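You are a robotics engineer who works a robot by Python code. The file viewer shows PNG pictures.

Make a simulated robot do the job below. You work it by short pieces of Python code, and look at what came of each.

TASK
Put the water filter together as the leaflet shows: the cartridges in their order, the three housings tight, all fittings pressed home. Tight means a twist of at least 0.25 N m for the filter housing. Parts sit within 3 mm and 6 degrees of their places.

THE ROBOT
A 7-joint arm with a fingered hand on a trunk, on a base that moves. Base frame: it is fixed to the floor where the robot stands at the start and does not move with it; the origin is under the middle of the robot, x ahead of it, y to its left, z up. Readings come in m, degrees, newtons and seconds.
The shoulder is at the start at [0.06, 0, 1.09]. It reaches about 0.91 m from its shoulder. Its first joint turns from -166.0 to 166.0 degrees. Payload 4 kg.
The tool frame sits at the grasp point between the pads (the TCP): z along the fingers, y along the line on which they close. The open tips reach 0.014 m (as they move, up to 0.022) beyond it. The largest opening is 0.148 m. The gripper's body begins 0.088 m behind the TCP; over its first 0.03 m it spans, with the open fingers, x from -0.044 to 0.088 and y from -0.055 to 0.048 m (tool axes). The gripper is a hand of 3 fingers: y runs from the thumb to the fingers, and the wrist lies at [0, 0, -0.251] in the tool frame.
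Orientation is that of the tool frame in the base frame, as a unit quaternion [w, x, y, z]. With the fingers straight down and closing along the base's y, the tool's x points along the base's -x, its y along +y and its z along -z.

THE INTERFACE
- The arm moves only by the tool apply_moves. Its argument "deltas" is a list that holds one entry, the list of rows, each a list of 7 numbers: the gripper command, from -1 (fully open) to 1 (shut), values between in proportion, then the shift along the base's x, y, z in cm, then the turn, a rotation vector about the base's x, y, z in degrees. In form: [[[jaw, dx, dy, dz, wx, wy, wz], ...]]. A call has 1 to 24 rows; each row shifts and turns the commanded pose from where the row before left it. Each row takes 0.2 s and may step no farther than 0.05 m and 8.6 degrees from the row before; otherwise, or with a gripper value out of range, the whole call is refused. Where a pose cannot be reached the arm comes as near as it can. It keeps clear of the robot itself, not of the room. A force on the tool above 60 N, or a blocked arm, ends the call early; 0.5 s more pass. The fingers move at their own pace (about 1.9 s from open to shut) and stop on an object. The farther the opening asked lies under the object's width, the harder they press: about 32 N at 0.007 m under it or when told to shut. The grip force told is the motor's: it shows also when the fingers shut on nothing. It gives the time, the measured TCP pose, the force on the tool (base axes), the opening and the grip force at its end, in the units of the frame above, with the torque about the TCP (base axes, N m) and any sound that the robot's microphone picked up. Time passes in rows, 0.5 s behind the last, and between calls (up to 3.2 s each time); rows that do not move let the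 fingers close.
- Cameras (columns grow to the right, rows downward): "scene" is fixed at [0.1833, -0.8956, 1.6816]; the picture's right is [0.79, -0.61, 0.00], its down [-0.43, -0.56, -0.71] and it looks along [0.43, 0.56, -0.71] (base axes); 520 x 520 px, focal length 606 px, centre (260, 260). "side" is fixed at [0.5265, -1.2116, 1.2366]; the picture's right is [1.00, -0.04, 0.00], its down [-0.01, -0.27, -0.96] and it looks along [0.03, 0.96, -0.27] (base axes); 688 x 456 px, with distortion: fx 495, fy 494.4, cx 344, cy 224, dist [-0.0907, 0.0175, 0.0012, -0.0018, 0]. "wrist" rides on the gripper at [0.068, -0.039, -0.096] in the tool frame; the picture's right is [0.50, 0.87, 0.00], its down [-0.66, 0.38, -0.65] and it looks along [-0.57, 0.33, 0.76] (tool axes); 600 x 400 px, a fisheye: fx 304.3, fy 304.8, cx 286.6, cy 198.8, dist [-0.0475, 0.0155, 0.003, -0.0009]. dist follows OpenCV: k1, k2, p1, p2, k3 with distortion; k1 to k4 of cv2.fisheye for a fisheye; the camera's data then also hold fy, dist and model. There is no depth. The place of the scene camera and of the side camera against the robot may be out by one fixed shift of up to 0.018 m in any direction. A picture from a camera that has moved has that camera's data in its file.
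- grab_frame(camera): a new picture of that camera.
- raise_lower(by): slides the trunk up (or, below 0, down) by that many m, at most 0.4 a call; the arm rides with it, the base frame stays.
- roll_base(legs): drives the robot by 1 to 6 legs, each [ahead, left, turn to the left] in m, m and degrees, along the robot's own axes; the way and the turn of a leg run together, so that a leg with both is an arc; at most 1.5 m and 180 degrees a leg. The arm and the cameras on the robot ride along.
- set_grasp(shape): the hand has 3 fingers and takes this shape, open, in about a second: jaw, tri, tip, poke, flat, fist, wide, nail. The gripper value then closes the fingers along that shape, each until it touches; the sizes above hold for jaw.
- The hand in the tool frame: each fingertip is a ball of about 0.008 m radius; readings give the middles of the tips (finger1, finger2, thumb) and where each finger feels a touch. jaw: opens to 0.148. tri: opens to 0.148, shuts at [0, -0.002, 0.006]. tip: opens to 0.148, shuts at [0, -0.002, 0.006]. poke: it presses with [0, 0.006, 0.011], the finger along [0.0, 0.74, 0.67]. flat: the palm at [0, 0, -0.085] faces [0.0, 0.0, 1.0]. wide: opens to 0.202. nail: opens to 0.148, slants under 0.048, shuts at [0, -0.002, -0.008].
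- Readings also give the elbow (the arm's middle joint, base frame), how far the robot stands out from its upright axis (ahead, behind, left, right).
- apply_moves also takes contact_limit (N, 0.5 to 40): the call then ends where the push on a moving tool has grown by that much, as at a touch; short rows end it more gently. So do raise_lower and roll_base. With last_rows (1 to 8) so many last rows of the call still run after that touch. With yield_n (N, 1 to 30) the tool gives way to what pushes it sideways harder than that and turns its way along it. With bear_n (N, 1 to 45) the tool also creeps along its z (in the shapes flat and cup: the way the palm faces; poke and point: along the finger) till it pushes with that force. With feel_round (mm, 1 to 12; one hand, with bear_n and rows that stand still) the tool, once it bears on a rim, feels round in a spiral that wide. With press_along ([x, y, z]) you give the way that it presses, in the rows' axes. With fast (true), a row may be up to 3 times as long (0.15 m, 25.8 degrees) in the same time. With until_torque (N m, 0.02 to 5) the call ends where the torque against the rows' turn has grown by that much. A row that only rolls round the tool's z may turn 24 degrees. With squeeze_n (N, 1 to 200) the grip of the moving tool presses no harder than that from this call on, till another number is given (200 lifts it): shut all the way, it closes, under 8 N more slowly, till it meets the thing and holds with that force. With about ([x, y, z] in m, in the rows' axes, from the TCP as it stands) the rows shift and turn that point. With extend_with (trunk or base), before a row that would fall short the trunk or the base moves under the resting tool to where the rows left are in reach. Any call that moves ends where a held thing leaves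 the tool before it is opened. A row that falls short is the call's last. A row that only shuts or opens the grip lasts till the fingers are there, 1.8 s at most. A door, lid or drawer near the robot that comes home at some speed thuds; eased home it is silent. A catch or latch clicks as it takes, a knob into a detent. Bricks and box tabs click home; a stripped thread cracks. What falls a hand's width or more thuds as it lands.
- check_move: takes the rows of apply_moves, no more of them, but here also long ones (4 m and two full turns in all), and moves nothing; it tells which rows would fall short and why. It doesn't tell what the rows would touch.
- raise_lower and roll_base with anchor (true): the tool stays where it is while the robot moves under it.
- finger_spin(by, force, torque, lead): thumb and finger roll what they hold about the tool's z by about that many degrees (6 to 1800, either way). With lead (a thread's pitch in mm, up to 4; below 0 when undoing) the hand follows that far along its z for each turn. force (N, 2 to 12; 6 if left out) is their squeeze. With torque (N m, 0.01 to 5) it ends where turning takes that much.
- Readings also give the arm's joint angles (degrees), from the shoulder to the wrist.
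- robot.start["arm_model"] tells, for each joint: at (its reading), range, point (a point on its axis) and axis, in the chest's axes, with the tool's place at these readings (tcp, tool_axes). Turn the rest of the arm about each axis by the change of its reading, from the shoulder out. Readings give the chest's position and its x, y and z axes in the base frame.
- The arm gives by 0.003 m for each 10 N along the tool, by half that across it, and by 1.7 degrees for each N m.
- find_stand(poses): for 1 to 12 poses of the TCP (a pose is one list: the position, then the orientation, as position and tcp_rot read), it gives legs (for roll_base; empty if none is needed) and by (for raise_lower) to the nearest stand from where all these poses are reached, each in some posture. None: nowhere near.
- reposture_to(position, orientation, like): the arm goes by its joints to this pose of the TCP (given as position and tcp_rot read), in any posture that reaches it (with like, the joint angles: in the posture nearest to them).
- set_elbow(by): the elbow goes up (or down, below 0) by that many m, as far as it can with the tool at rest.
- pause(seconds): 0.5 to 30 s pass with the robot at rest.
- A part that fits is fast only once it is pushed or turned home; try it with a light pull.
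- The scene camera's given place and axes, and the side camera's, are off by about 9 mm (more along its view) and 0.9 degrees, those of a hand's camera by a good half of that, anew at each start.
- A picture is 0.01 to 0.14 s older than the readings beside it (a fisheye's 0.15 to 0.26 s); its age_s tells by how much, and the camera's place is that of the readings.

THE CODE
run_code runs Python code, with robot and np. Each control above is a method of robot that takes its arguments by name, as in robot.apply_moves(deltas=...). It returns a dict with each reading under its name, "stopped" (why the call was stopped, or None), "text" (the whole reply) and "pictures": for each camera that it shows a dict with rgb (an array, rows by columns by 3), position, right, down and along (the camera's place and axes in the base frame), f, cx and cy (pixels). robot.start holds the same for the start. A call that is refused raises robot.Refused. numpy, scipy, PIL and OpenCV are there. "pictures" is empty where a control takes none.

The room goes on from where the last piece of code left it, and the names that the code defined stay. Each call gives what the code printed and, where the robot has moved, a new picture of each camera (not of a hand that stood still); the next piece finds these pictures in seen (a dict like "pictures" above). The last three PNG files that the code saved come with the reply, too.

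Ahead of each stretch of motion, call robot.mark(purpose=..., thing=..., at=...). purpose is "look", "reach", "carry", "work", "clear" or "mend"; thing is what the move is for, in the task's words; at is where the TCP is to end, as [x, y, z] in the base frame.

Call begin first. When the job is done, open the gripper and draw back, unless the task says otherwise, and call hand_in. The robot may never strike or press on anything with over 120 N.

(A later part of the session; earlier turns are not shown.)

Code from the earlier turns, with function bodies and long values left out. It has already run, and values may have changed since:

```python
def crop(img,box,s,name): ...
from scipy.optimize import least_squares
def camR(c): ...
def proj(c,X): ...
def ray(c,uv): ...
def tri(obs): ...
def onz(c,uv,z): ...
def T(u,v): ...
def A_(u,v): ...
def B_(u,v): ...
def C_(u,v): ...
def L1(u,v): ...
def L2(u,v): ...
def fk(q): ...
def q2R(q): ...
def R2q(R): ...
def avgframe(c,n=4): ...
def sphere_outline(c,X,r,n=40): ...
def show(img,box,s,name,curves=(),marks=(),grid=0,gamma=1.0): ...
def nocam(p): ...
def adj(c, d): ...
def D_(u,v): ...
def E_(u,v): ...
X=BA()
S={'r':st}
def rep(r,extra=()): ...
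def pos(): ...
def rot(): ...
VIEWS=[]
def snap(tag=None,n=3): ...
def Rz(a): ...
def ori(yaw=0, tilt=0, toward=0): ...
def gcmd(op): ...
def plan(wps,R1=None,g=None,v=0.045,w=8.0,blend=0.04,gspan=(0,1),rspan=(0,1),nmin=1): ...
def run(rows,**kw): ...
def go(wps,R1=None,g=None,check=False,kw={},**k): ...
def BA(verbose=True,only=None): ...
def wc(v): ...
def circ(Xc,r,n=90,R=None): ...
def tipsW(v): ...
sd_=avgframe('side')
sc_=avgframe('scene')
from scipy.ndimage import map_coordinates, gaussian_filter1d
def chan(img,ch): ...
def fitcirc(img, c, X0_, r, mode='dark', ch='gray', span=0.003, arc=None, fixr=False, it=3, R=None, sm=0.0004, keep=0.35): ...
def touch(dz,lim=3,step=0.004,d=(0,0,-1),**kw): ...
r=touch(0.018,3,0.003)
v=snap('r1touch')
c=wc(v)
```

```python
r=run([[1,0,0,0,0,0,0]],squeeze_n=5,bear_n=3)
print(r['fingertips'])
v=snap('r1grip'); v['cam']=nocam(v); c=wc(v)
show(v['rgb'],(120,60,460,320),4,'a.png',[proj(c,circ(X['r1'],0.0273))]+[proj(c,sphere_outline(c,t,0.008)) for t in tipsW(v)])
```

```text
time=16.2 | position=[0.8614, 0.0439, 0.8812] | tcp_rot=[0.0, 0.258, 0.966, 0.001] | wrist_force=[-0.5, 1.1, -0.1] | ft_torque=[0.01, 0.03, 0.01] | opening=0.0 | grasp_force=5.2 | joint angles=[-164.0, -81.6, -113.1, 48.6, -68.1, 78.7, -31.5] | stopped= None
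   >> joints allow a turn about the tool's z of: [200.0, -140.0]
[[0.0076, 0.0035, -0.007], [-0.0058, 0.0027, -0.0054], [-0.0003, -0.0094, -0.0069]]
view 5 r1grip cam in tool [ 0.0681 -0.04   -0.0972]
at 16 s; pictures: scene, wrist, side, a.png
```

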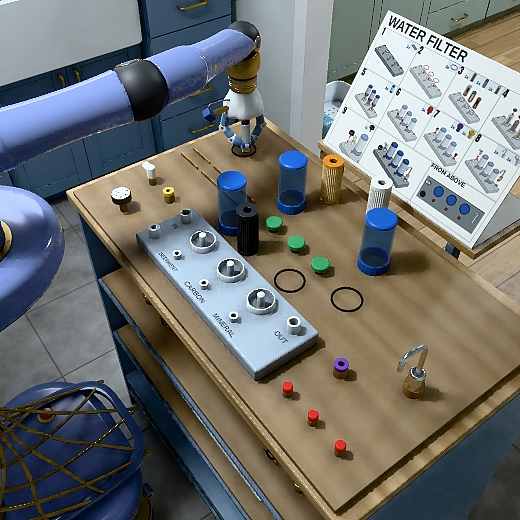

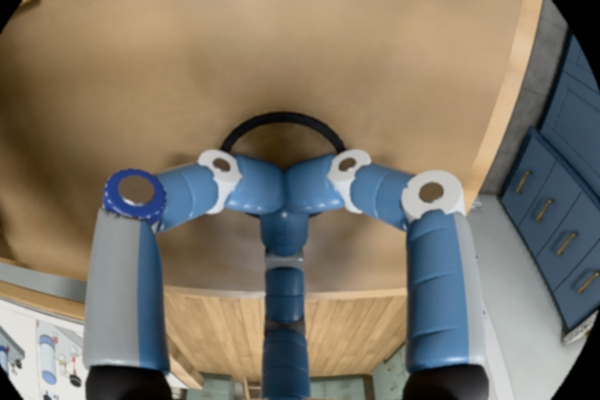

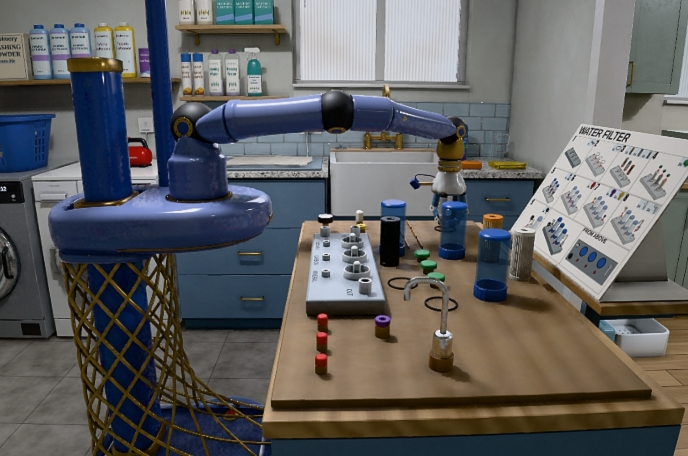

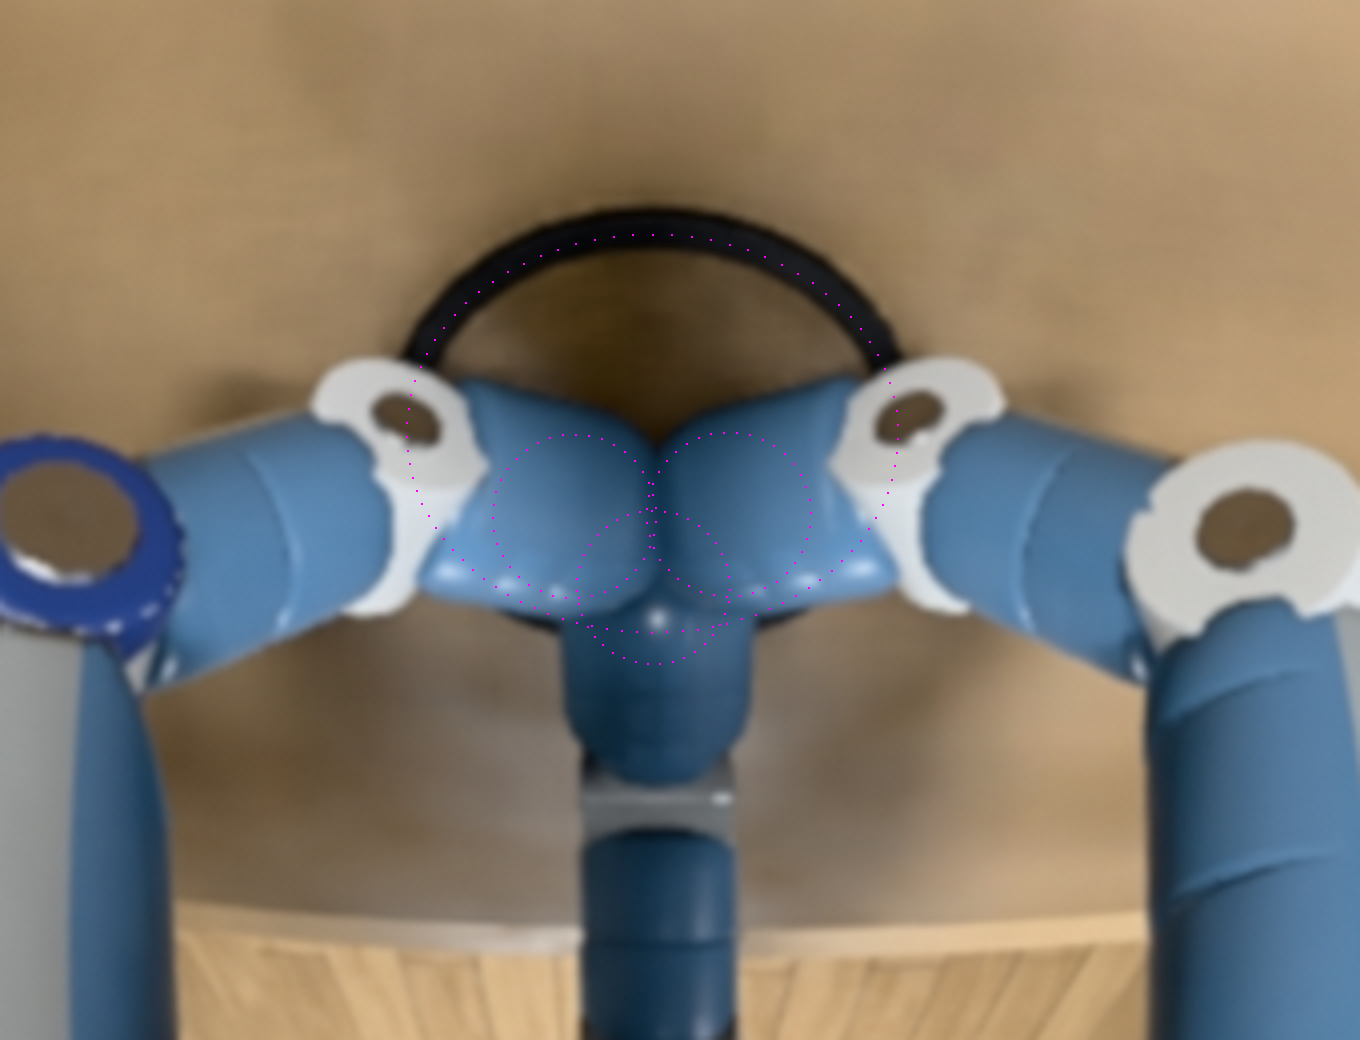

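```python
robot.mark(purpose='mend',thing='O-ring',at=[0.8614,0.0425,0.886])
go([[0.8614,0.0425,0.905]],ori(-30))
rep(robot.set_grasp(shape='tip'),['fingertips']); S['g']=-1
r=run([[gcmd(0.064),0,0,0,0,0,0]])
print(r['fingertips'])
r=touch(0.026,4,0.004)
print(r['fingertips'])
v=snap('r1touch2'); v['cam']=nocam(v); c=wc(v)
show(v['rgb'],(120,60,460,320),4,'a.png',[proj(c,circ(X['r1'],0.0273))]+[proj(c,sphere_outline(c,t,0.008)) for t in tipsW(v)])
```

```text
time=17.1 | position=[0.8615, 0.0426, 0.9073] | tcp_rot=[-0.002, 0.258, 0.966, -0.003] | wrist_force=[0.7, 0.0, 0.8] | ft_torque=[0.02, 0.03, 0.0] | opening=0.0 | grasp_force=4.8 | joint angles=[-164.0, -79.5, -112.3, 48.2, -67.3, 81.2, -31.8] | stopped= None
   >> joints allow a turn about the tool's z of: [200.0, -140.0]
time=17.9 | position=[0.8616, 0.043, 0.9061] | tcp_rot=[-0.001, 0.258, 0.966, -0.002] | wrist_force=[-0.3, -0.9, 0.3] | ft_torque=[0.02, 0.02, -0.03] | opening=0.1372 | grasp_force=0.1 | joint angles=[-164.1, -79.6, -112.4, 48.1, -67.3, 81.2, -31.8] | fingertips=[[0.0684, 0.0389, 0.0064], [-0.0674, 0.0391, 0.0082], [0.0, -0.0781, 0.0075]] | stopped= None
time=20.2 | position=[0.8616, 0.043, 0.9061] | tcp_rot=[-0.001, 0.258, 0.966, -0.002] | wrist_force=[-0.1, 0.7, -0.5] | ft_torque=[0.03, -0.01, -0.02] | opening=0.0627 | grasp_force=0.1 | joint angles=[-164.1, -79.6, -112.4, 48.1, -67.3, 81.2, -31.8] | stopped= None
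   >> mean force: [0.02, -0.26, 0.13]
   >> joints allow a turn about the tool's z of: [200.0, -140.0]
[[0.032, 0.0193, 0.0057], [-0.0324, 0.0191, 0.0066], [-0.0001, -0.0399, 0.0062]]
time=22.2 | position=[0.8602, 0.0414, 0.8871] | tcp_rot=[0.0, 0.257, 0.966, -0.003] | wrist_force=[0.4, 0.6, 0.8] | ft_torque=[-0.01, -0.08, -0.01] | opening=0.0646 | grasp_force=0.0 | joint angles=[-163.9, -81.2, -113.0, 48.6, -68.1, 79.4, -31.5] | stopped= stopped in row 7: the force on the tool changed by as much as was asked; the commanded pose now lies on the row's line, as far along as the tool got
   >> touch: [-, [-0.0341, 0.0222, 0.0152], -]
   >> joints allow a turn about the tool's z of: [200.0, -140.0]
   >> stopped in row 7: the force on the tool changed by as much as was asked; the commanded pose now lies on the row's line, as far along as the tool got
[[0.0344, 0.0199, 0.0065], [-0.0354, 0.0204, 0.006], [-0.0001, -0.0399, 0.0062]]
view 6 r1touch2 cam in tool [ 0.0658 -0.0385 -0.095 ]
at 22 s; pictures: scene, wrist, side, a.png
```

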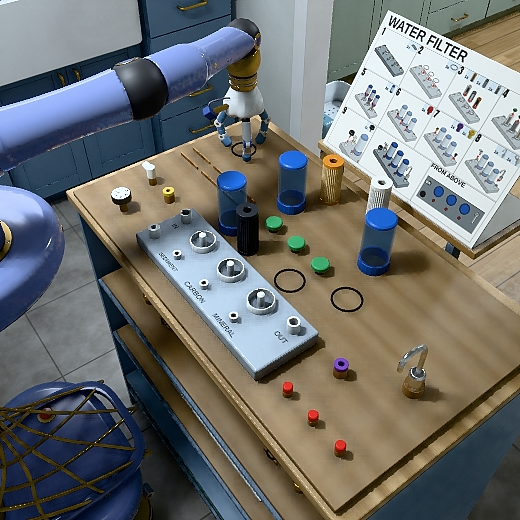

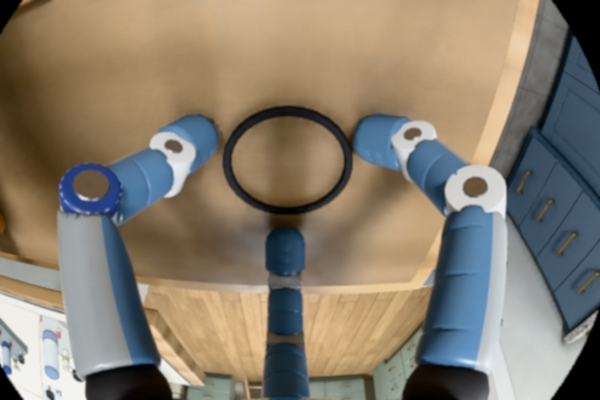

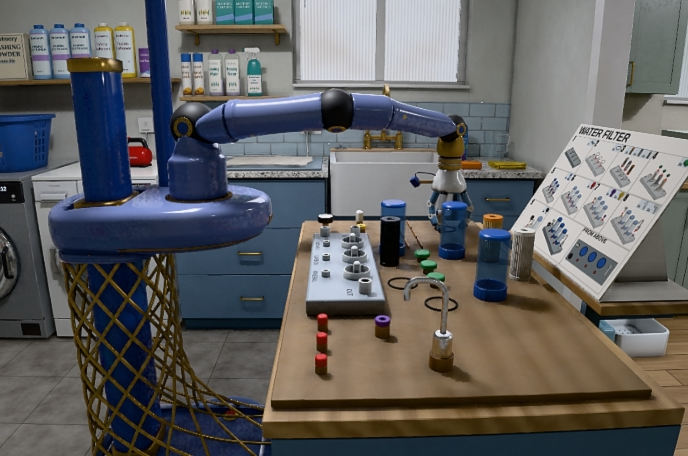

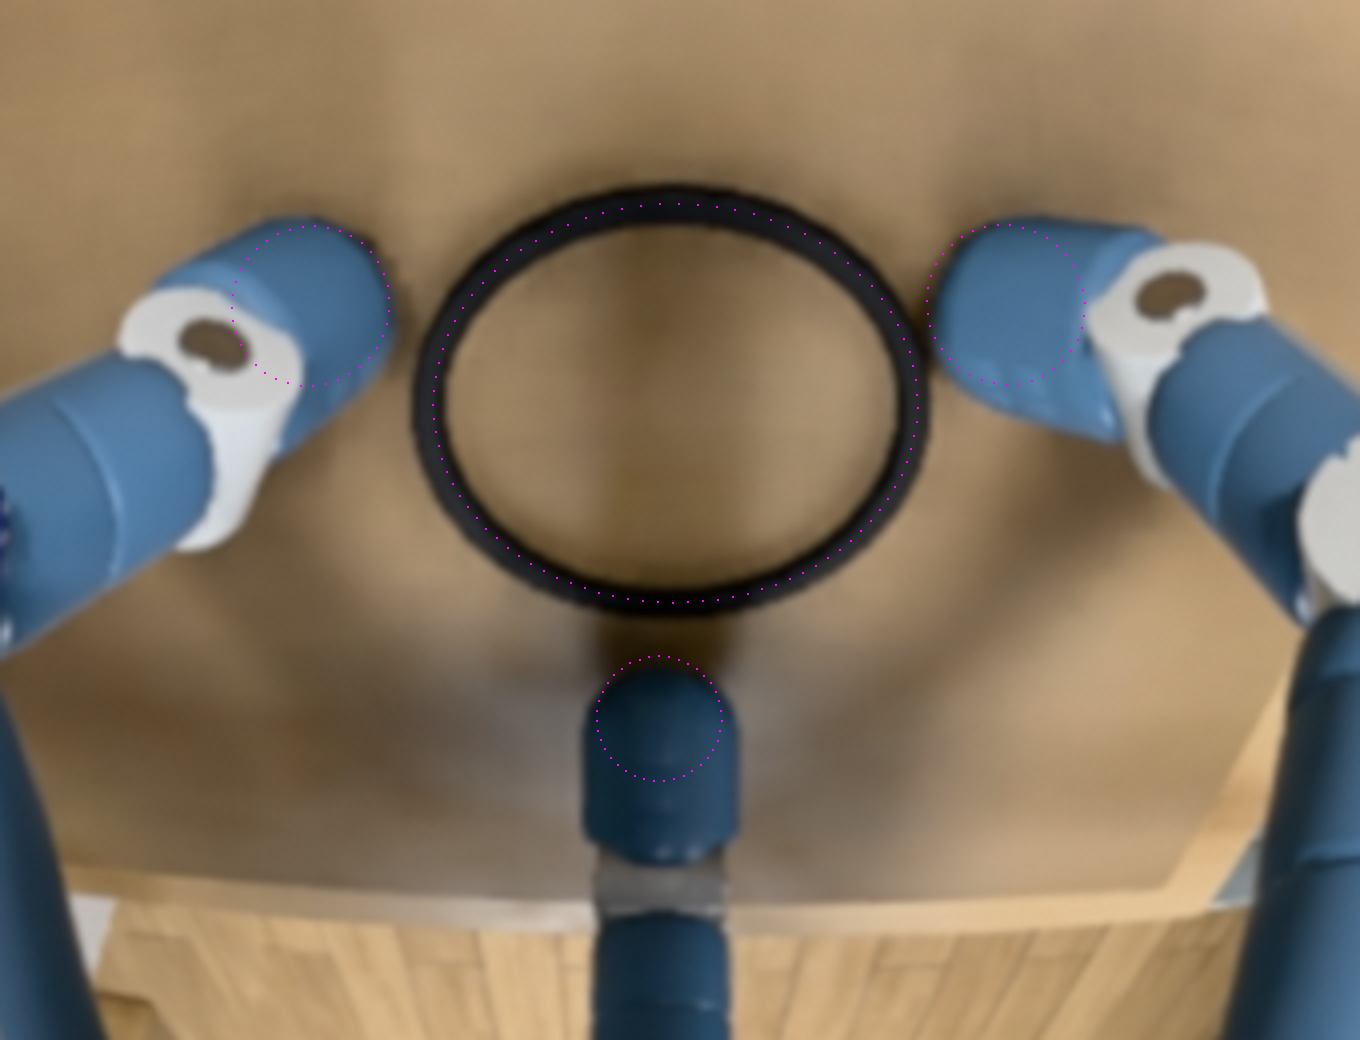

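```python
r=run([[S['g'],0.05,0.05,-0.15,0,0,0],[S['g'],0,0,0,0,0,0],[gcmd(0.049),0,0,0,0,0,0],[gcmd(0.049),0,0,0,0,0,0]],squeeze_n=8,bear_n=5)
print(r['fingertips'])
v=snap('r1grip2'); v['cam']=nocam(v); c=wc(v)
show(v['rgb'],(120,60,460,320),4,'a.png',[proj(c,circ(X['r1'],0.0273))]+[proj(c,sphere_outline(c,t,0.008)) for t in tipsW(v)])
```

```text
time=24.1 | position=[0.861, 0.0431, 0.8875] | tcp_rot=[-0.001, 0.257, 0.966, -0.003] | wrist_force=[0.6, 3.6, 6.6] | ft_torque=[0.07, -0.03, -0.01] | opening=0.0479 | grasp_force=4.9 | joint angles=[-164.2, -81.3, -112.9, 48.2, -68.0, 79.5, -31.6] | stopped= None
   >> mean force: [0.16, 0.49, 5.13]
   >> touch: [[0.0258, 0.0145, 0.0119], [-0.0251, 0.0133, 0.012], [-0.0005, -0.027, 0.0117]]
   >> joints allow a turn about the tool's z of: [200.0, -140.0]
[[0.0274, 0.0162, 0.0051], [-0.0259, 0.015, 0.0042], [0.0003, -0.0285, 0.0042]]
view 7 r1grip2 cam in tool [ 0.0672 -0.0395 -0.0958]
at 24 s; pictures: scene, wrist, side, a.png
```

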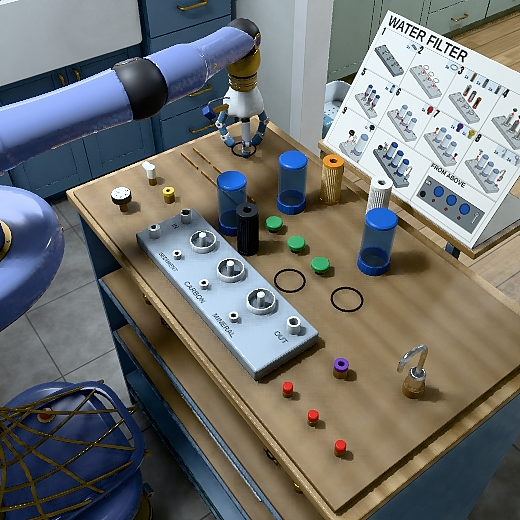

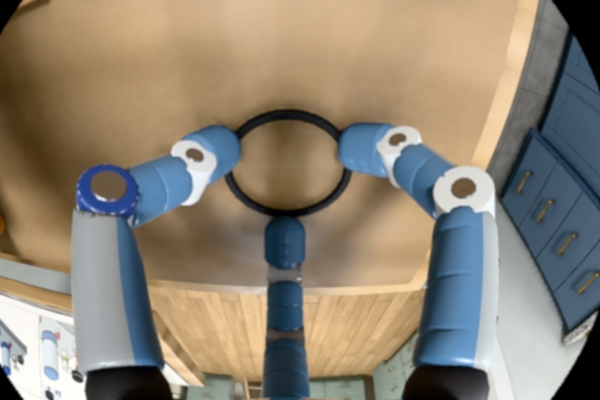

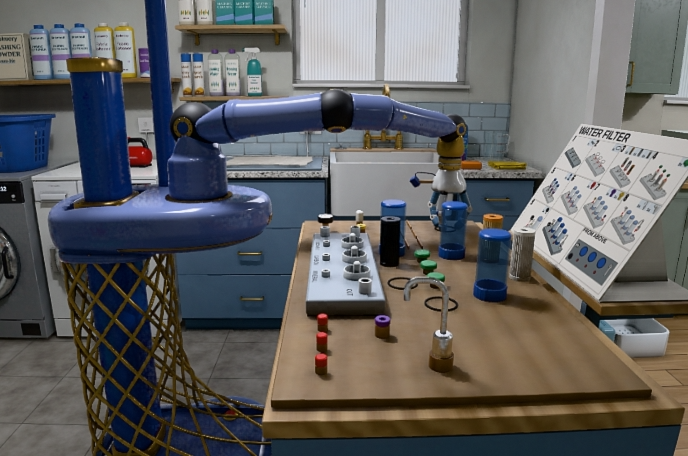

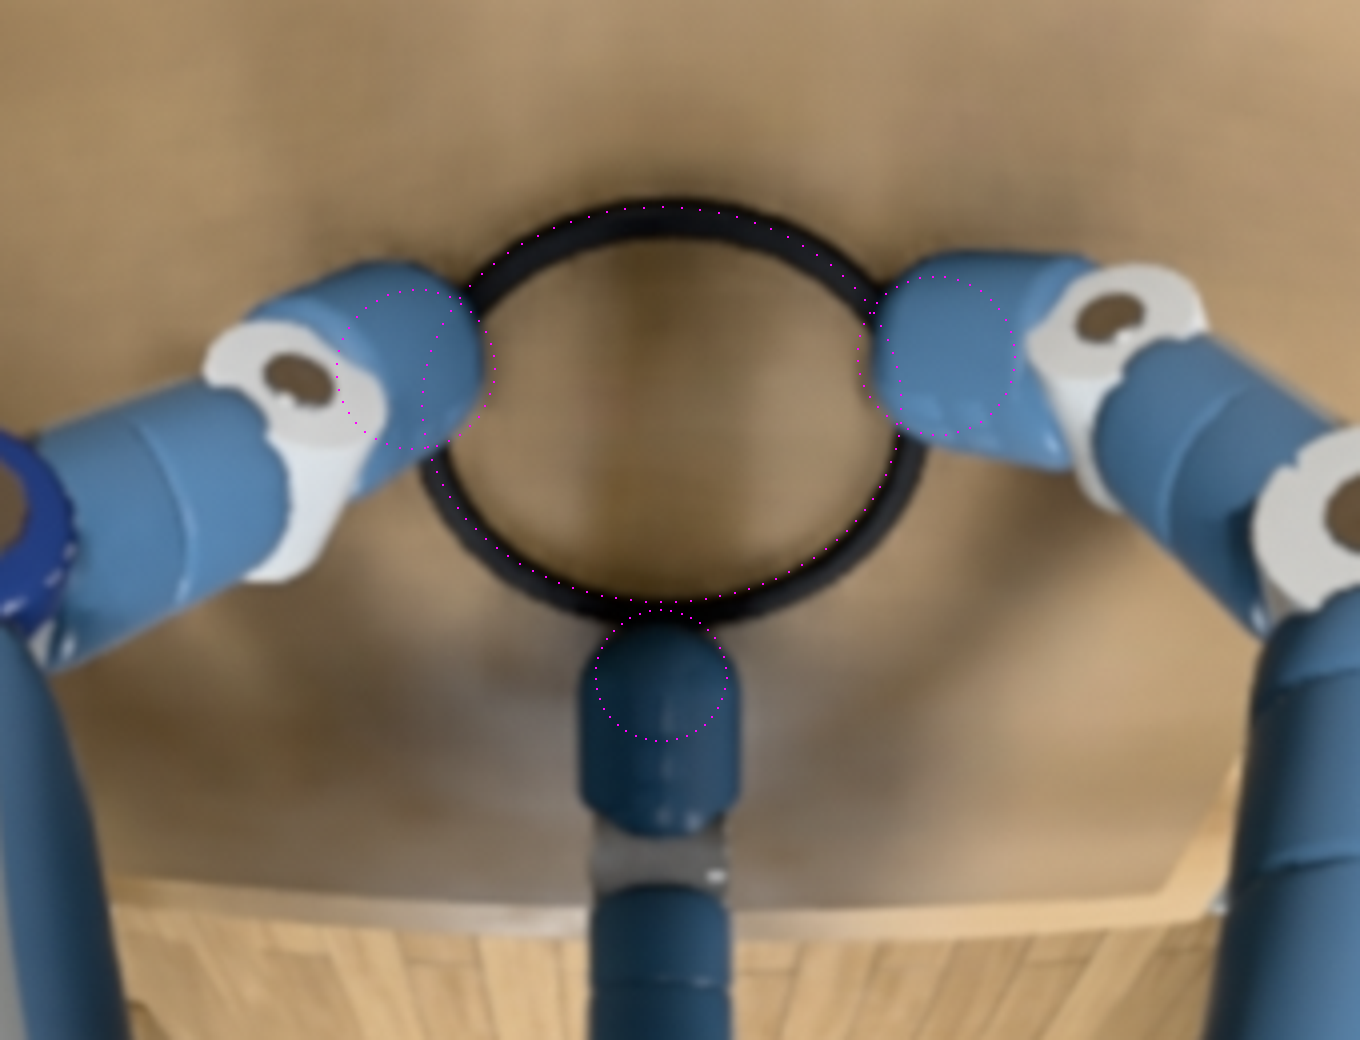

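```python
robot.mark(purpose='mend',thing='O-ring',at=[0.8612,0.0425,0.880])
go([[0.8612,0.0425,0.905]],ori(-30),g=gcmd(0.06))
rep(robot.set_grasp(shape='nail'),['fingertips']); S['g']=-1
r=run([[gcmd(0.058),0,0,0,0,0,0],[gcmd(0.058),0,0,0,0,0,0],[gcmd(0.058),0,0,0,0,0,0]])
print(r['fingertips'])
v=snap('r1above3'); v['cam']=nocam(v); c=wc(v)
print(fitcirc(v['rgb'],c,X['r1']+[0,0,0.0017],0.0273,'dark',sm=0.0008)[:3],v['position'])
show(v['rgb'],(120,60,460,320),4,'a.png',[proj(c,circ(X['r1'],0.0273))]+[proj(c,sphere_outline(c,t,0.008)) for t in tipsW(v)])
```

```text
time=24.8 | position=[0.8615, 0.0416, 0.9018] | tcp_rot=[0.0, 0.257, 0.966, 0.001] | wrist_force=[-0.3, -1.0, 0.1] | ft_torque=[0.0, 0.01, 0.0] | opening=0.0587 | grasp_force=0.0 | joint angles=[-163.4, -79.9, -112.2, 49.1, -67.5, 80.3, -31.5] | stopped= None
   >> joints allow a turn about the tool's z of: [200.0, -140.0]
time=25.7 | position=[0.8616, 0.0418, 0.9017] | tcp_rot=[0.0, 0.257, 0.966, 0.001] | wrist_force=[-0.4, -0.3, -1.0] | ft_torque=[0.02, -0.02, 0.02] | opening=0.1412 | grasp_force=0.1 | joint angles=[-163.5, -79.9, -112.2, 48.9, -67.5, 80.4, -31.6] | fingertips=[[0.0694, 0.0404, 0.0062], [-0.0693, 0.0408, 0.006], [-0.0002, -0.0805, 0.0066]] | stopped= None
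time=28.5 | position=[0.8616, 0.0418, 0.9017] | tcp_rot=[0.0, 0.257, 0.966, 0.001] | wrist_force=[0.1, 0.4, 1.1] | ft_torque=[0.01, -0.01, 0.03] | opening=0.0578 | grasp_force=0.0 | joint angles=[-163.5, -79.9, -112.2, 48.9, -67.5, 80.4, -31.6] | stopped= None
   >> mean force: [0.05, -0.07, -0.19]
   >> joints allow a turn about the tool's z of: [200.0, -140.0]
[[0.0322, 0.0171, -0.0019], [-0.0318, 0.0181, -0.0017], [0.0001, -0.0366, -0.0015]]
view 8 r1above3 cam in tool [ 0.0675 -0.039  -0.0959]
(array([0.8602, 0.0395, 0.874 ]), np.float64(0.026712611092080556), np.float64(0.10969729419933216)) [0.7836 0.0413 0.9976]
at 29 s; pictures: scene, wrist, side, a.png
```

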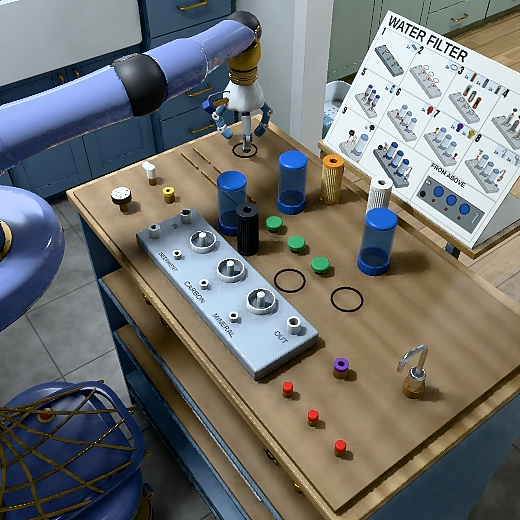

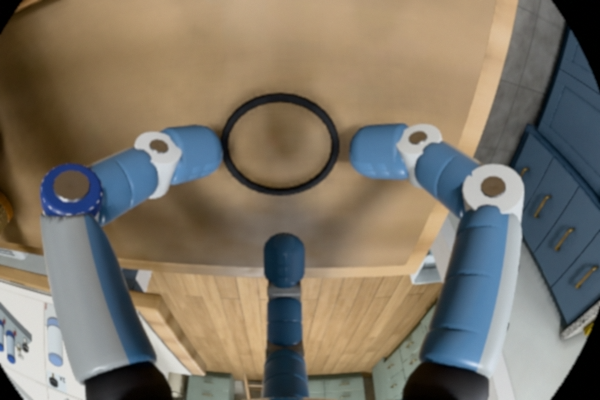

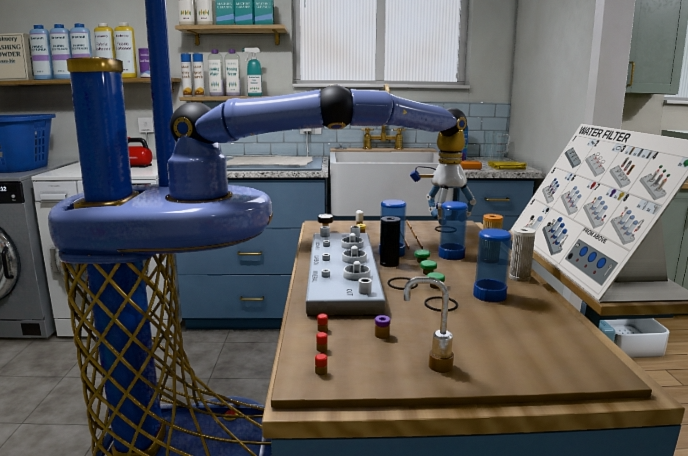

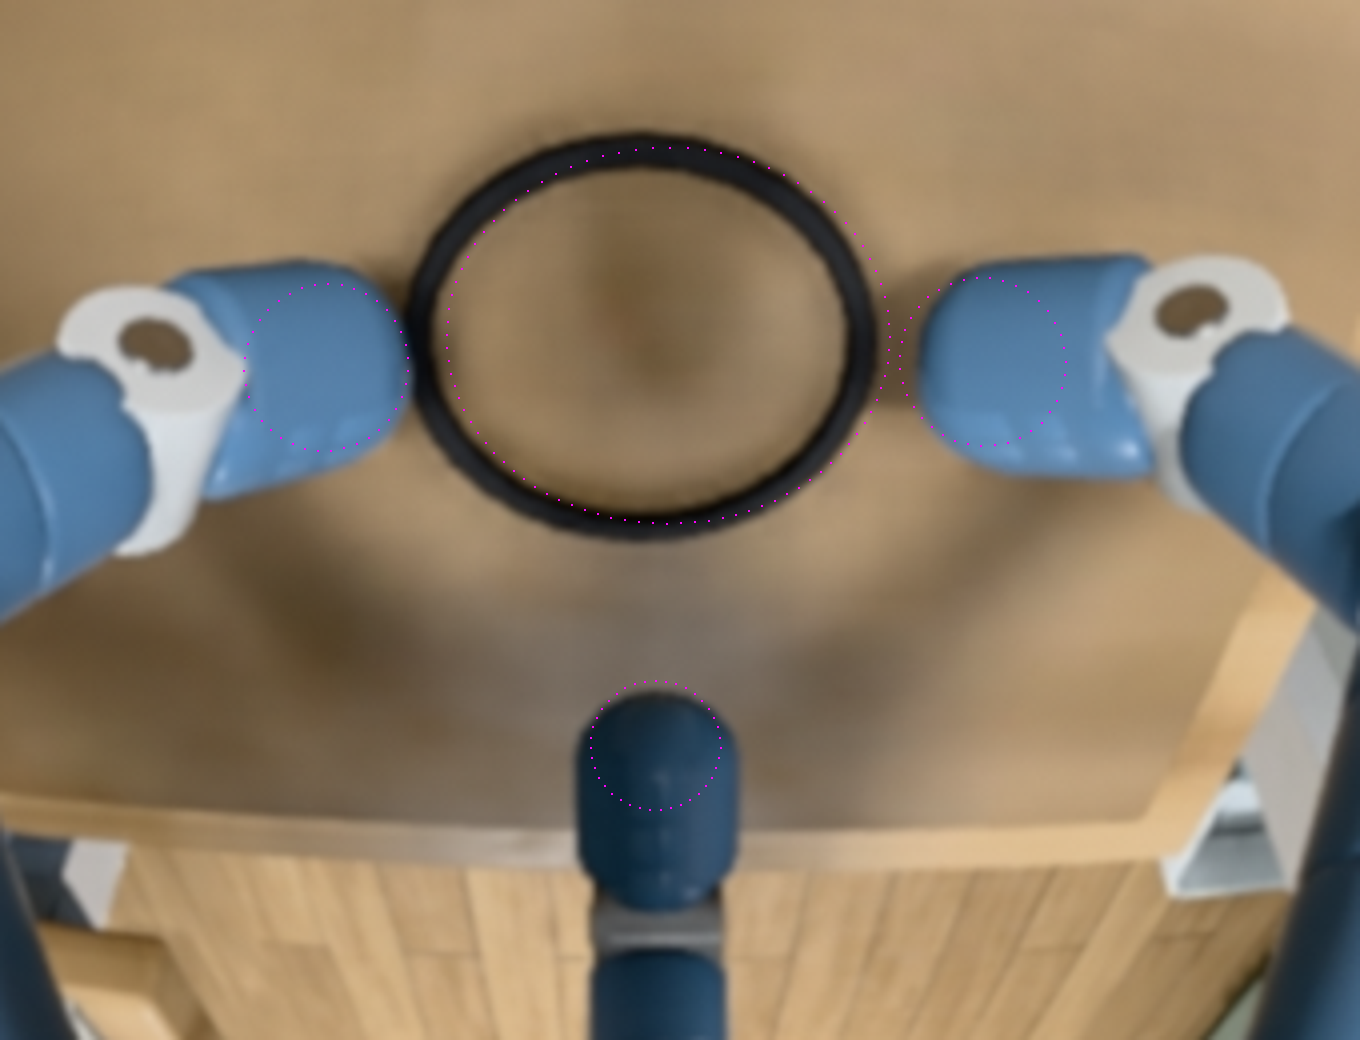

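```python
go([[0.8612,0.0397,0.888]],ori(-30))
r=touch(0.016,5,0.003)
print(r['fingertips'])
v=snap('r1touch3'); v['cam']=nocam(v); c=wc(v)
show(v['rgb'],(120,60,460,320),4,'a.png',[proj(c,sphere_outline(c,t,0.008)) for t in tipsW(v)])
```

```text
time=29.2 | position=[0.8592, 0.0385, 0.8886] | tcp_rot=[0.0, 0.262, 0.965, 0.001] | wrist_force=[-0.9, -0.1, 0.1] | ft_torque=[0.05, 0.0, 0.02] | opening=0.0579 | grasp_force=0.0 | joint angles=[-163.2, -81.0, -112.7, 49.5, -68.0, 79.1, -31.0] | stopped= None
   >> joints allow a turn about the tool's z of: [200.0, -140.0]
time=30.9 | position=[0.8609, 0.0391, 0.8795] | tcp_rot=[0.0, 0.262, 0.965, 0.0] | wrist_force=[-0.5, 0.0, 2.5] | ft_torque=[-0.08, 0.01, 0.0] | opening=0.0577 | grasp_force=0.1 | joint angles=[-163.5, -81.9, -113.0, 48.8, -68.4, 78.5, -31.2] | stopped= stopped in row 6: the force on the tool changed by as much as was asked; the commanded pose now lies on the row's line, as far along as the tool got
   >> touch: [-, -, [-0.0002, -0.0353, 0.0077]]
   >> joints allow a turn about the tool's z of: [200.0, -140.0]
   >> stopped in row 6: the force on the tool changed by as much as was asked; the commanded pose now lies on the row's line, as far along as the tool got
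[[0.0322, 0.0171, -0.0019], [-0.0317, 0.0186, -0.0019], [0.0001, -0.0366, -0.0015]]
view 9 r1touch3 cam in tool [ 0.068  -0.0382 -0.0958]
at 31 s; pictures: scene, wrist, side, a.png
```

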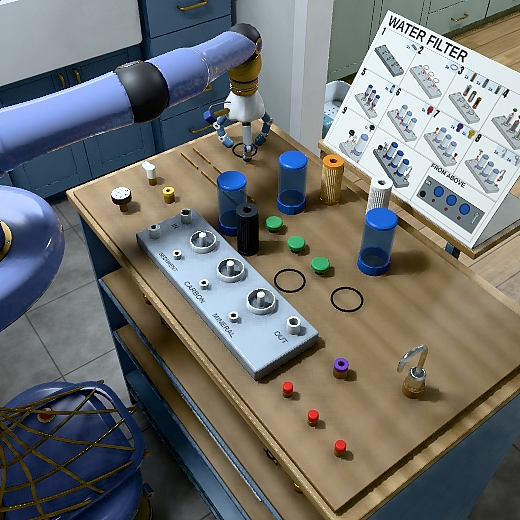

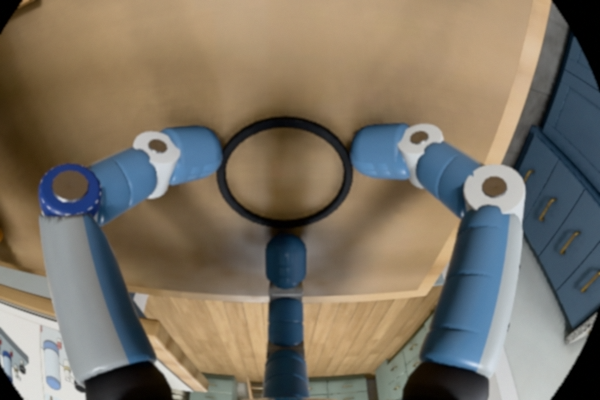

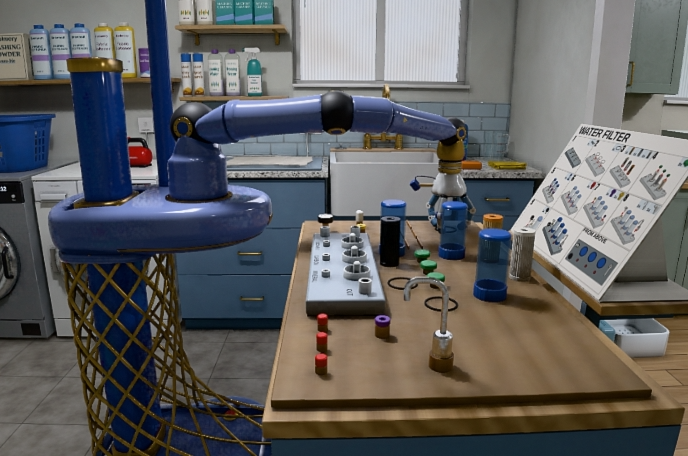

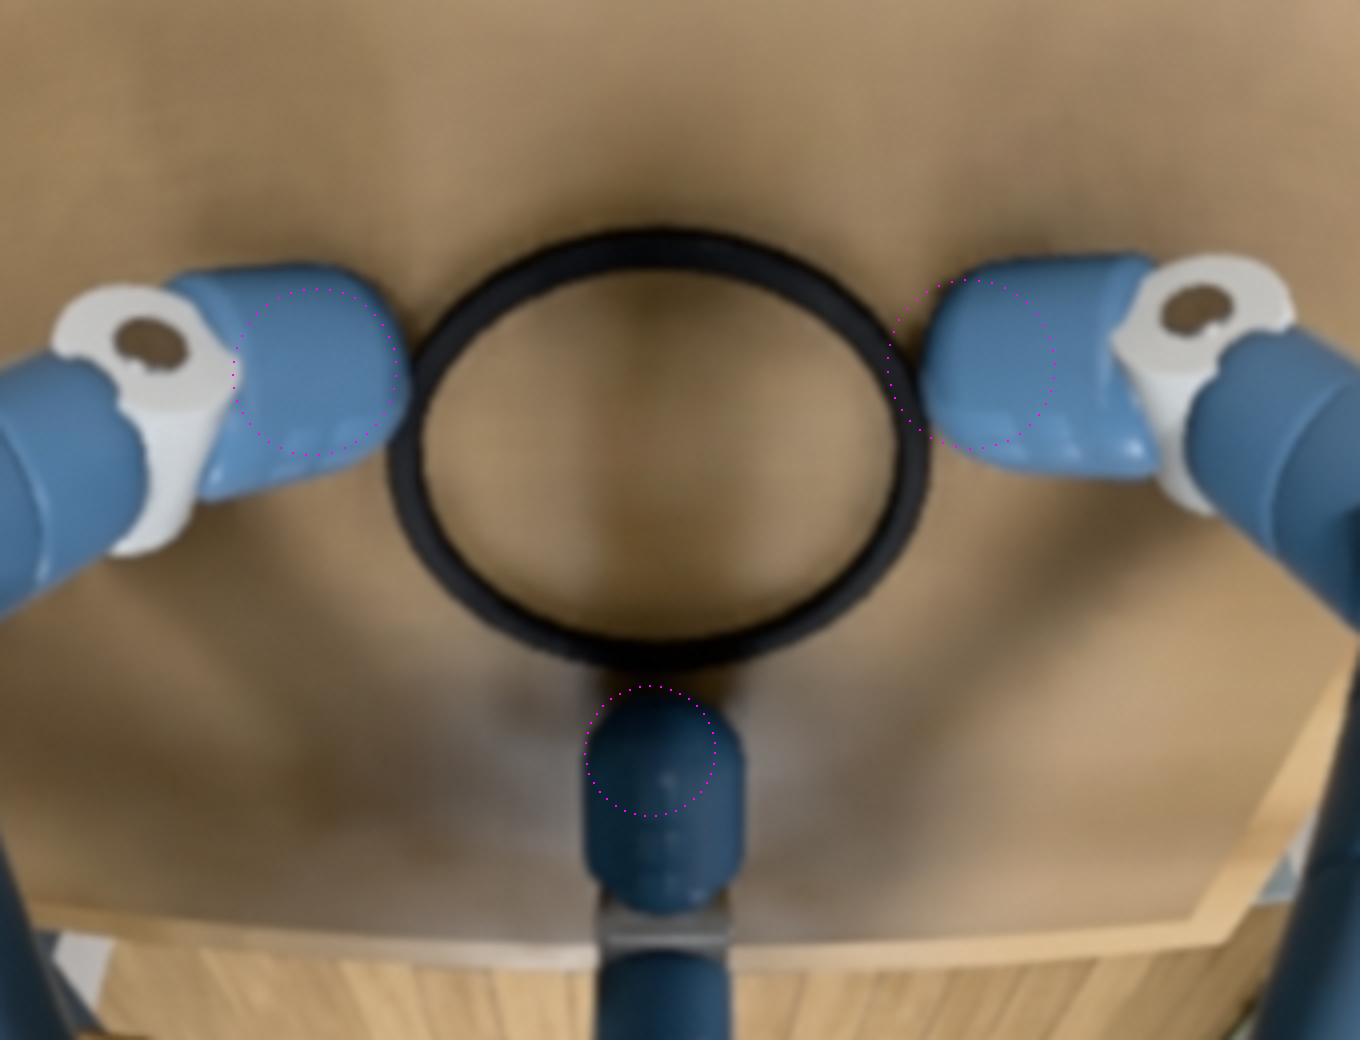

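```python
r=run([[S['g'],0,0,-0.2,0,0,0],[gcmd(0.052),0,0,-0.25,0,0,0],[gcmd(0.052),0,0,-0.05,0,0,0],[gcmd(0.052),0,0,0,0,0,0],[gcmd(0.052),0,0,0,0,0,0]],squeeze_n=6)
print(r['fingertips'])
v=snap('r1grip3'); v['cam']=nocam(v); c=wc(v)
show(v['rgb'],(120,60,460,320),4,'a.png',[proj(c,sphere_outline(c,t,0.008)) for t in tipsW(v)])
```

```text
time=32.0 | position=[0.8609, 0.0382, 0.8769] | tcp_rot=[0.001, 0.263, 0.965, 0.001] | wrist_force=[-0.5, -1.2, 5.2] | ft_torque=[-0.02, 0.03, 0.01] | opening=0.0537 | grasp_force=5.0 | joint angles=[-163.5, -82.2, -113.1, 48.8, -68.5, 78.2, -31.2] | stopped= None
   >> mean force: [-0.86, -0.45, 6.26]
   >> touch: [[0.025, 0.0127, 0.0003], [-0.0245, 0.0135, 0.0009], [0.0002, -0.0303, 0.0024]]
   >> joints allow a turn about the tool's z of: [200.0, -140.0]
[[0.0281, 0.0162, -0.0042], [-0.0275, 0.0155, -0.0047], [-0.0004, -0.0343, -0.0052]]
view 10 r1grip3 cam in tool [ 0.0685 -0.0377 -0.0948]
at 32 s; pictures: scene, wrist, side, a.png
```

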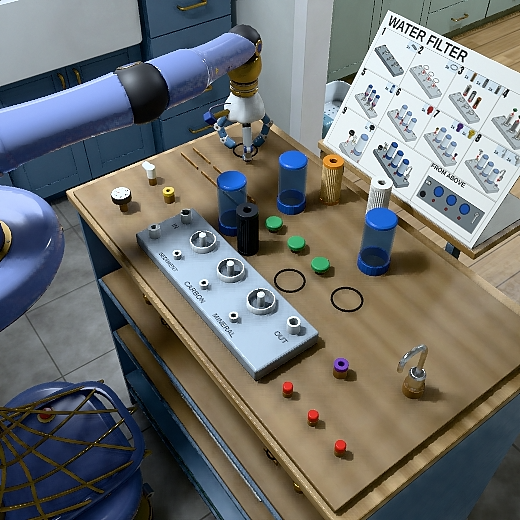

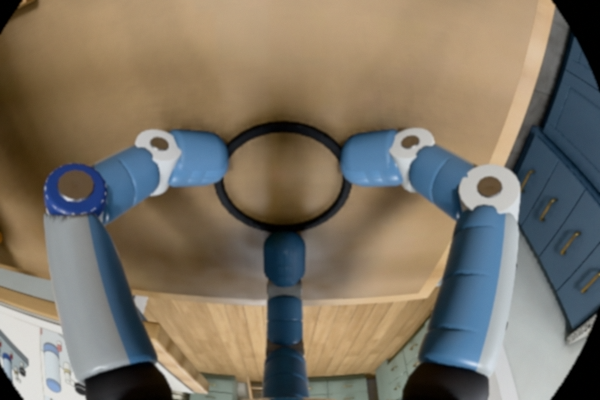

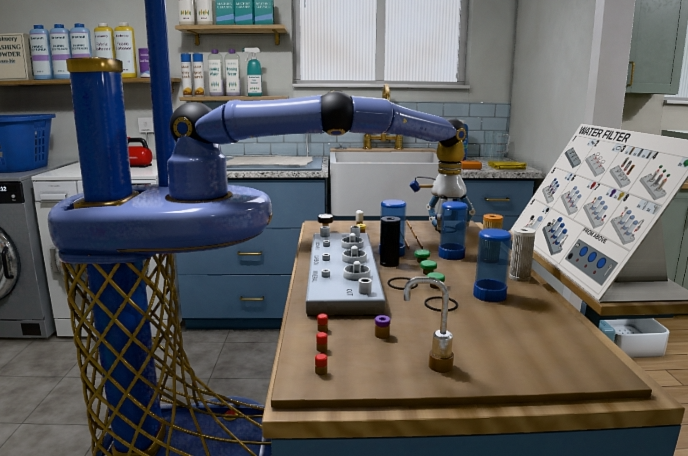

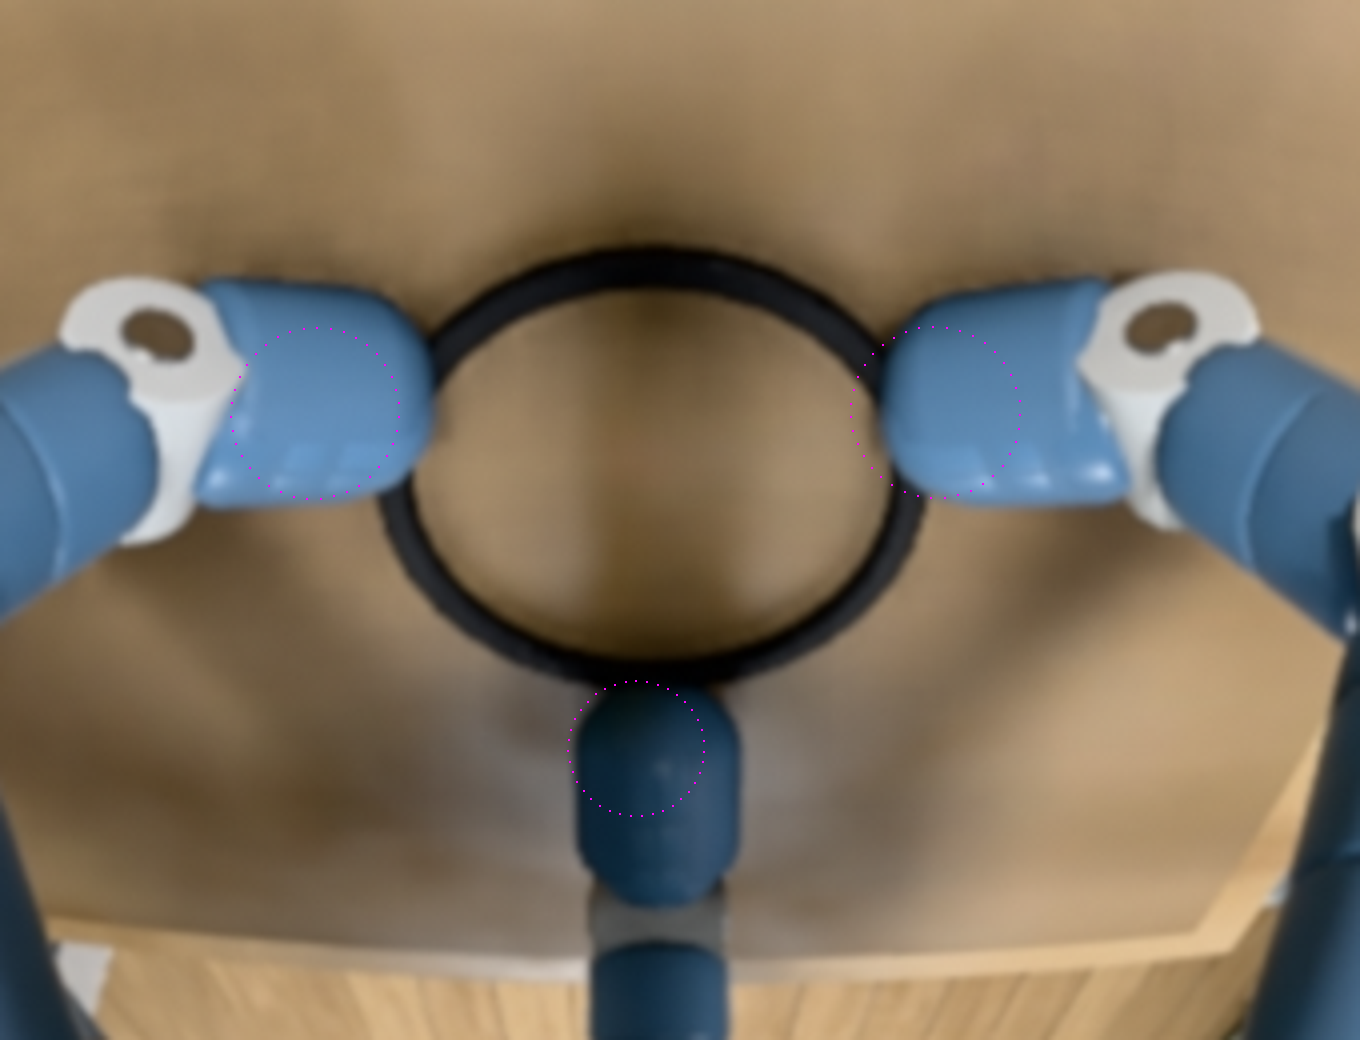

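```python
r=run([[S['g'],0,0,0.3,0,0,0],[S['g'],0,0,0.4,0,0,0],[S['g'],0,0,0.6,0,0,0],[S['g'],0,0,0.7,0,0,0]])
print(r['fingertips'])
v=snap('r1lift3'); v['cam']=nocam(v); c=wc(v)
show(v['rgb'],(120,60,460,320),4,'a.png')
```

```text
time=33.3 | position=[0.8609, 0.0386, 0.8933] | tcp_rot=[0.0, 0.262, 0.965, 0.001] | wrist_force=[-0.4, 0.3, -0.1] | ft_torque=[0.0, 0.03, -0.01] | opening=0.0515 | grasp_force=1.6 | joint angles=[-163.2, -80.6, -112.4, 49.2, -67.8, 79.6, -31.2] | stopped= None
   >> touch: [[0.0266, 0.012, 0.0014], [-0.0259, 0.0121, 0.0028], [0.0019, -0.029, 0.0021]]
   >> joints allow a turn about the tool's z of: [200.0, -140.0]
[[0.0276, 0.0163, -0.0063], [-0.0284, 0.0153, -0.0059], [-0.0003, -0.0334, -0.0059]]
view 11 r1lift3 cam in tool [ 0.0682 -0.0387 -0.0951]
at 33 s; pictures: scene, wrist, side, a.png
```

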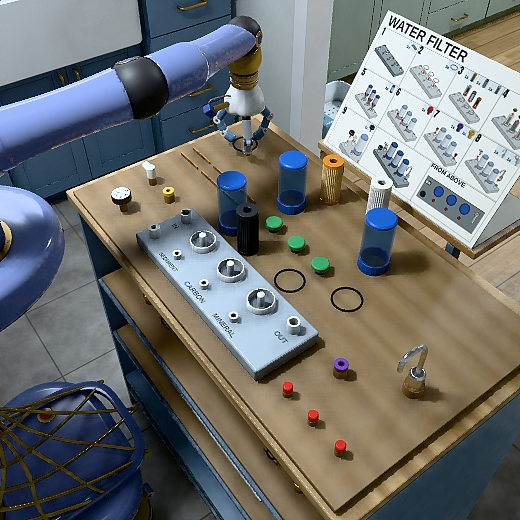

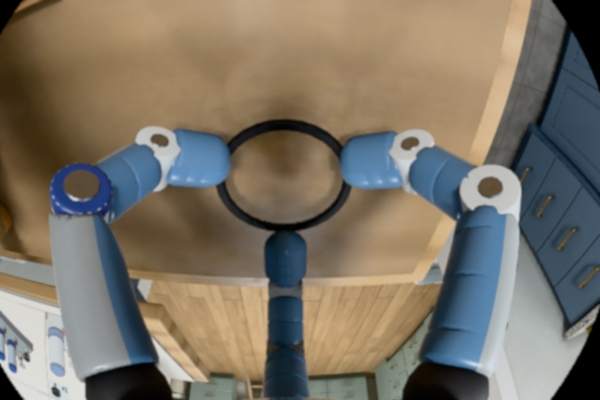

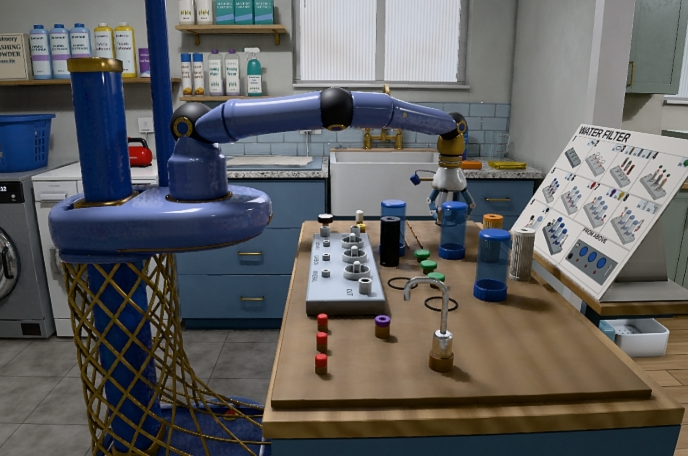

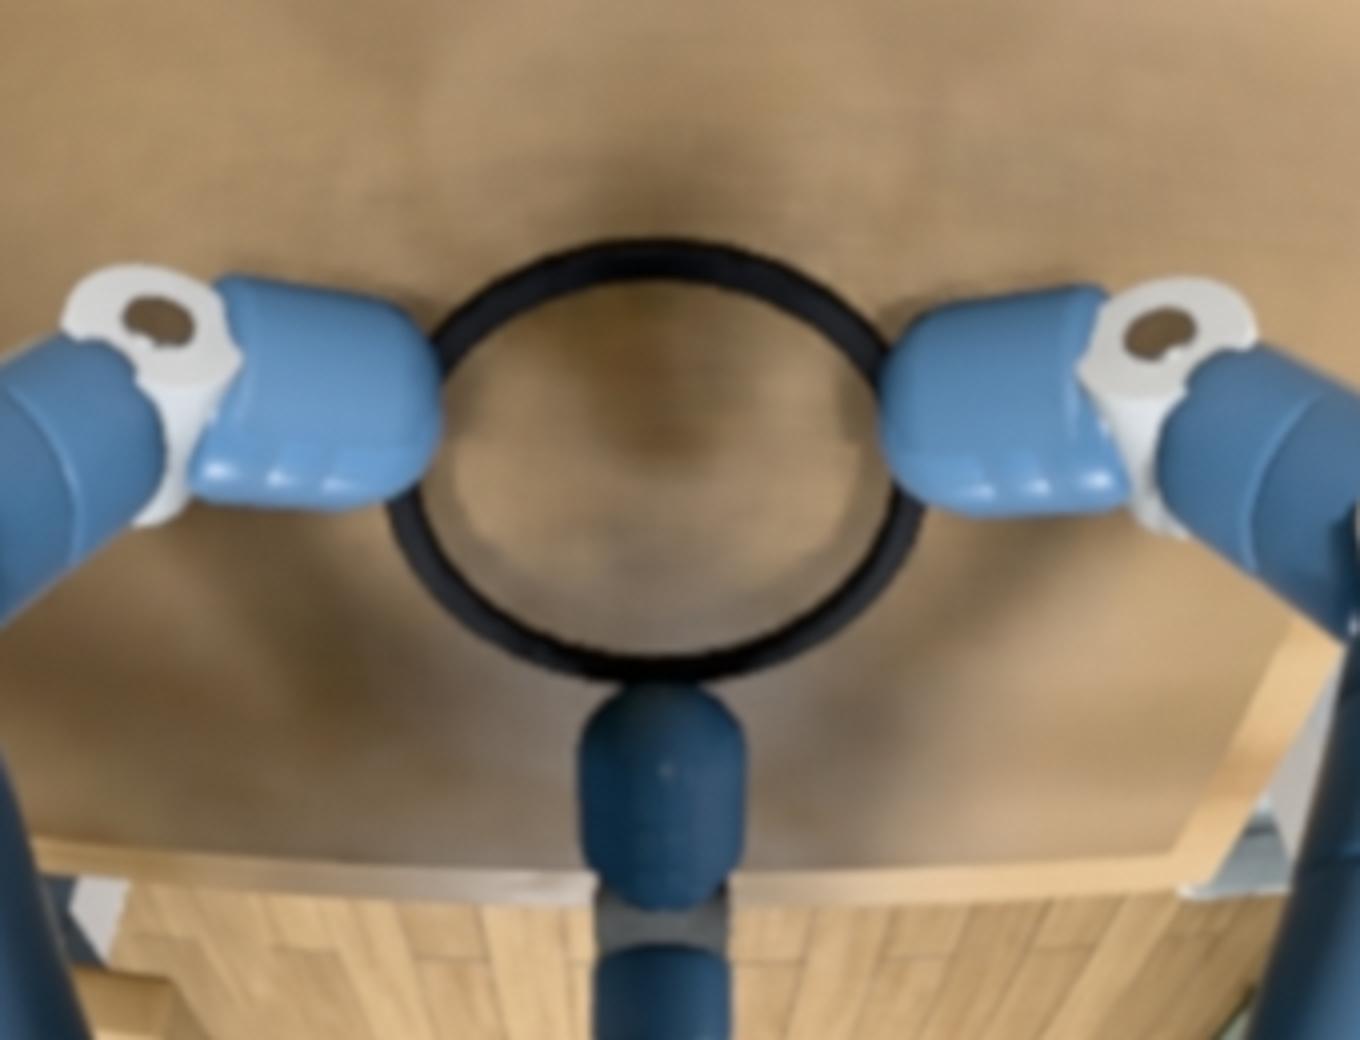

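```python
robot.mark(purpose='carry',thing='O-ring',at=[0.598,-0.188,0.909])
go([[0.85,0.038,0.96],[0.59,-0.03,0.975],[0.592,-0.15,0.965],[0.5978,-0.1877,0.942]],ori(18),v=0.038,blend=0.07)
print(S['r']['fingertips'])
v=snap('seat1'); v['cam']=nocam(v); c=wc(v)
show(v['rgb'],(120,20,460,300),4,'a.png',marks=[proj(c,X[k])[0] for k in X])
```

```text
time=34.2 | position=[0.8608, 0.0391, 0.9031] | tcp_rot=[0.001, 0.254, 0.967, 0.002] | wrist_force=[0.1, -0.1, -0.5] | ft_torque=[0.01, 0.0, 0.01] | opening=0.0512 | grasp_force=0.0 | joint angles=[-162.8, -79.7, -111.9, 50.1, -67.7, 80.2, -31.7] | stopped= stopped in row 3: the held thing left the tool; the commanded pose is now the measured one
   >> joints allow a turn about the tool's z of: [200.0, -140.0]
   >> stopped in row 3: the held thing left the tool; the commanded pose is now the measured one
[[0.0296, 0.017, -0.0059], [-0.0285, 0.0175, -0.0061], [0.0004, -0.0333, -0.0063]]
view 12 seat1 cam in tool [ 0.0686 -0.0381 -0.0953]
at 34 s; pictures: scene, wrist, side, a.png
```

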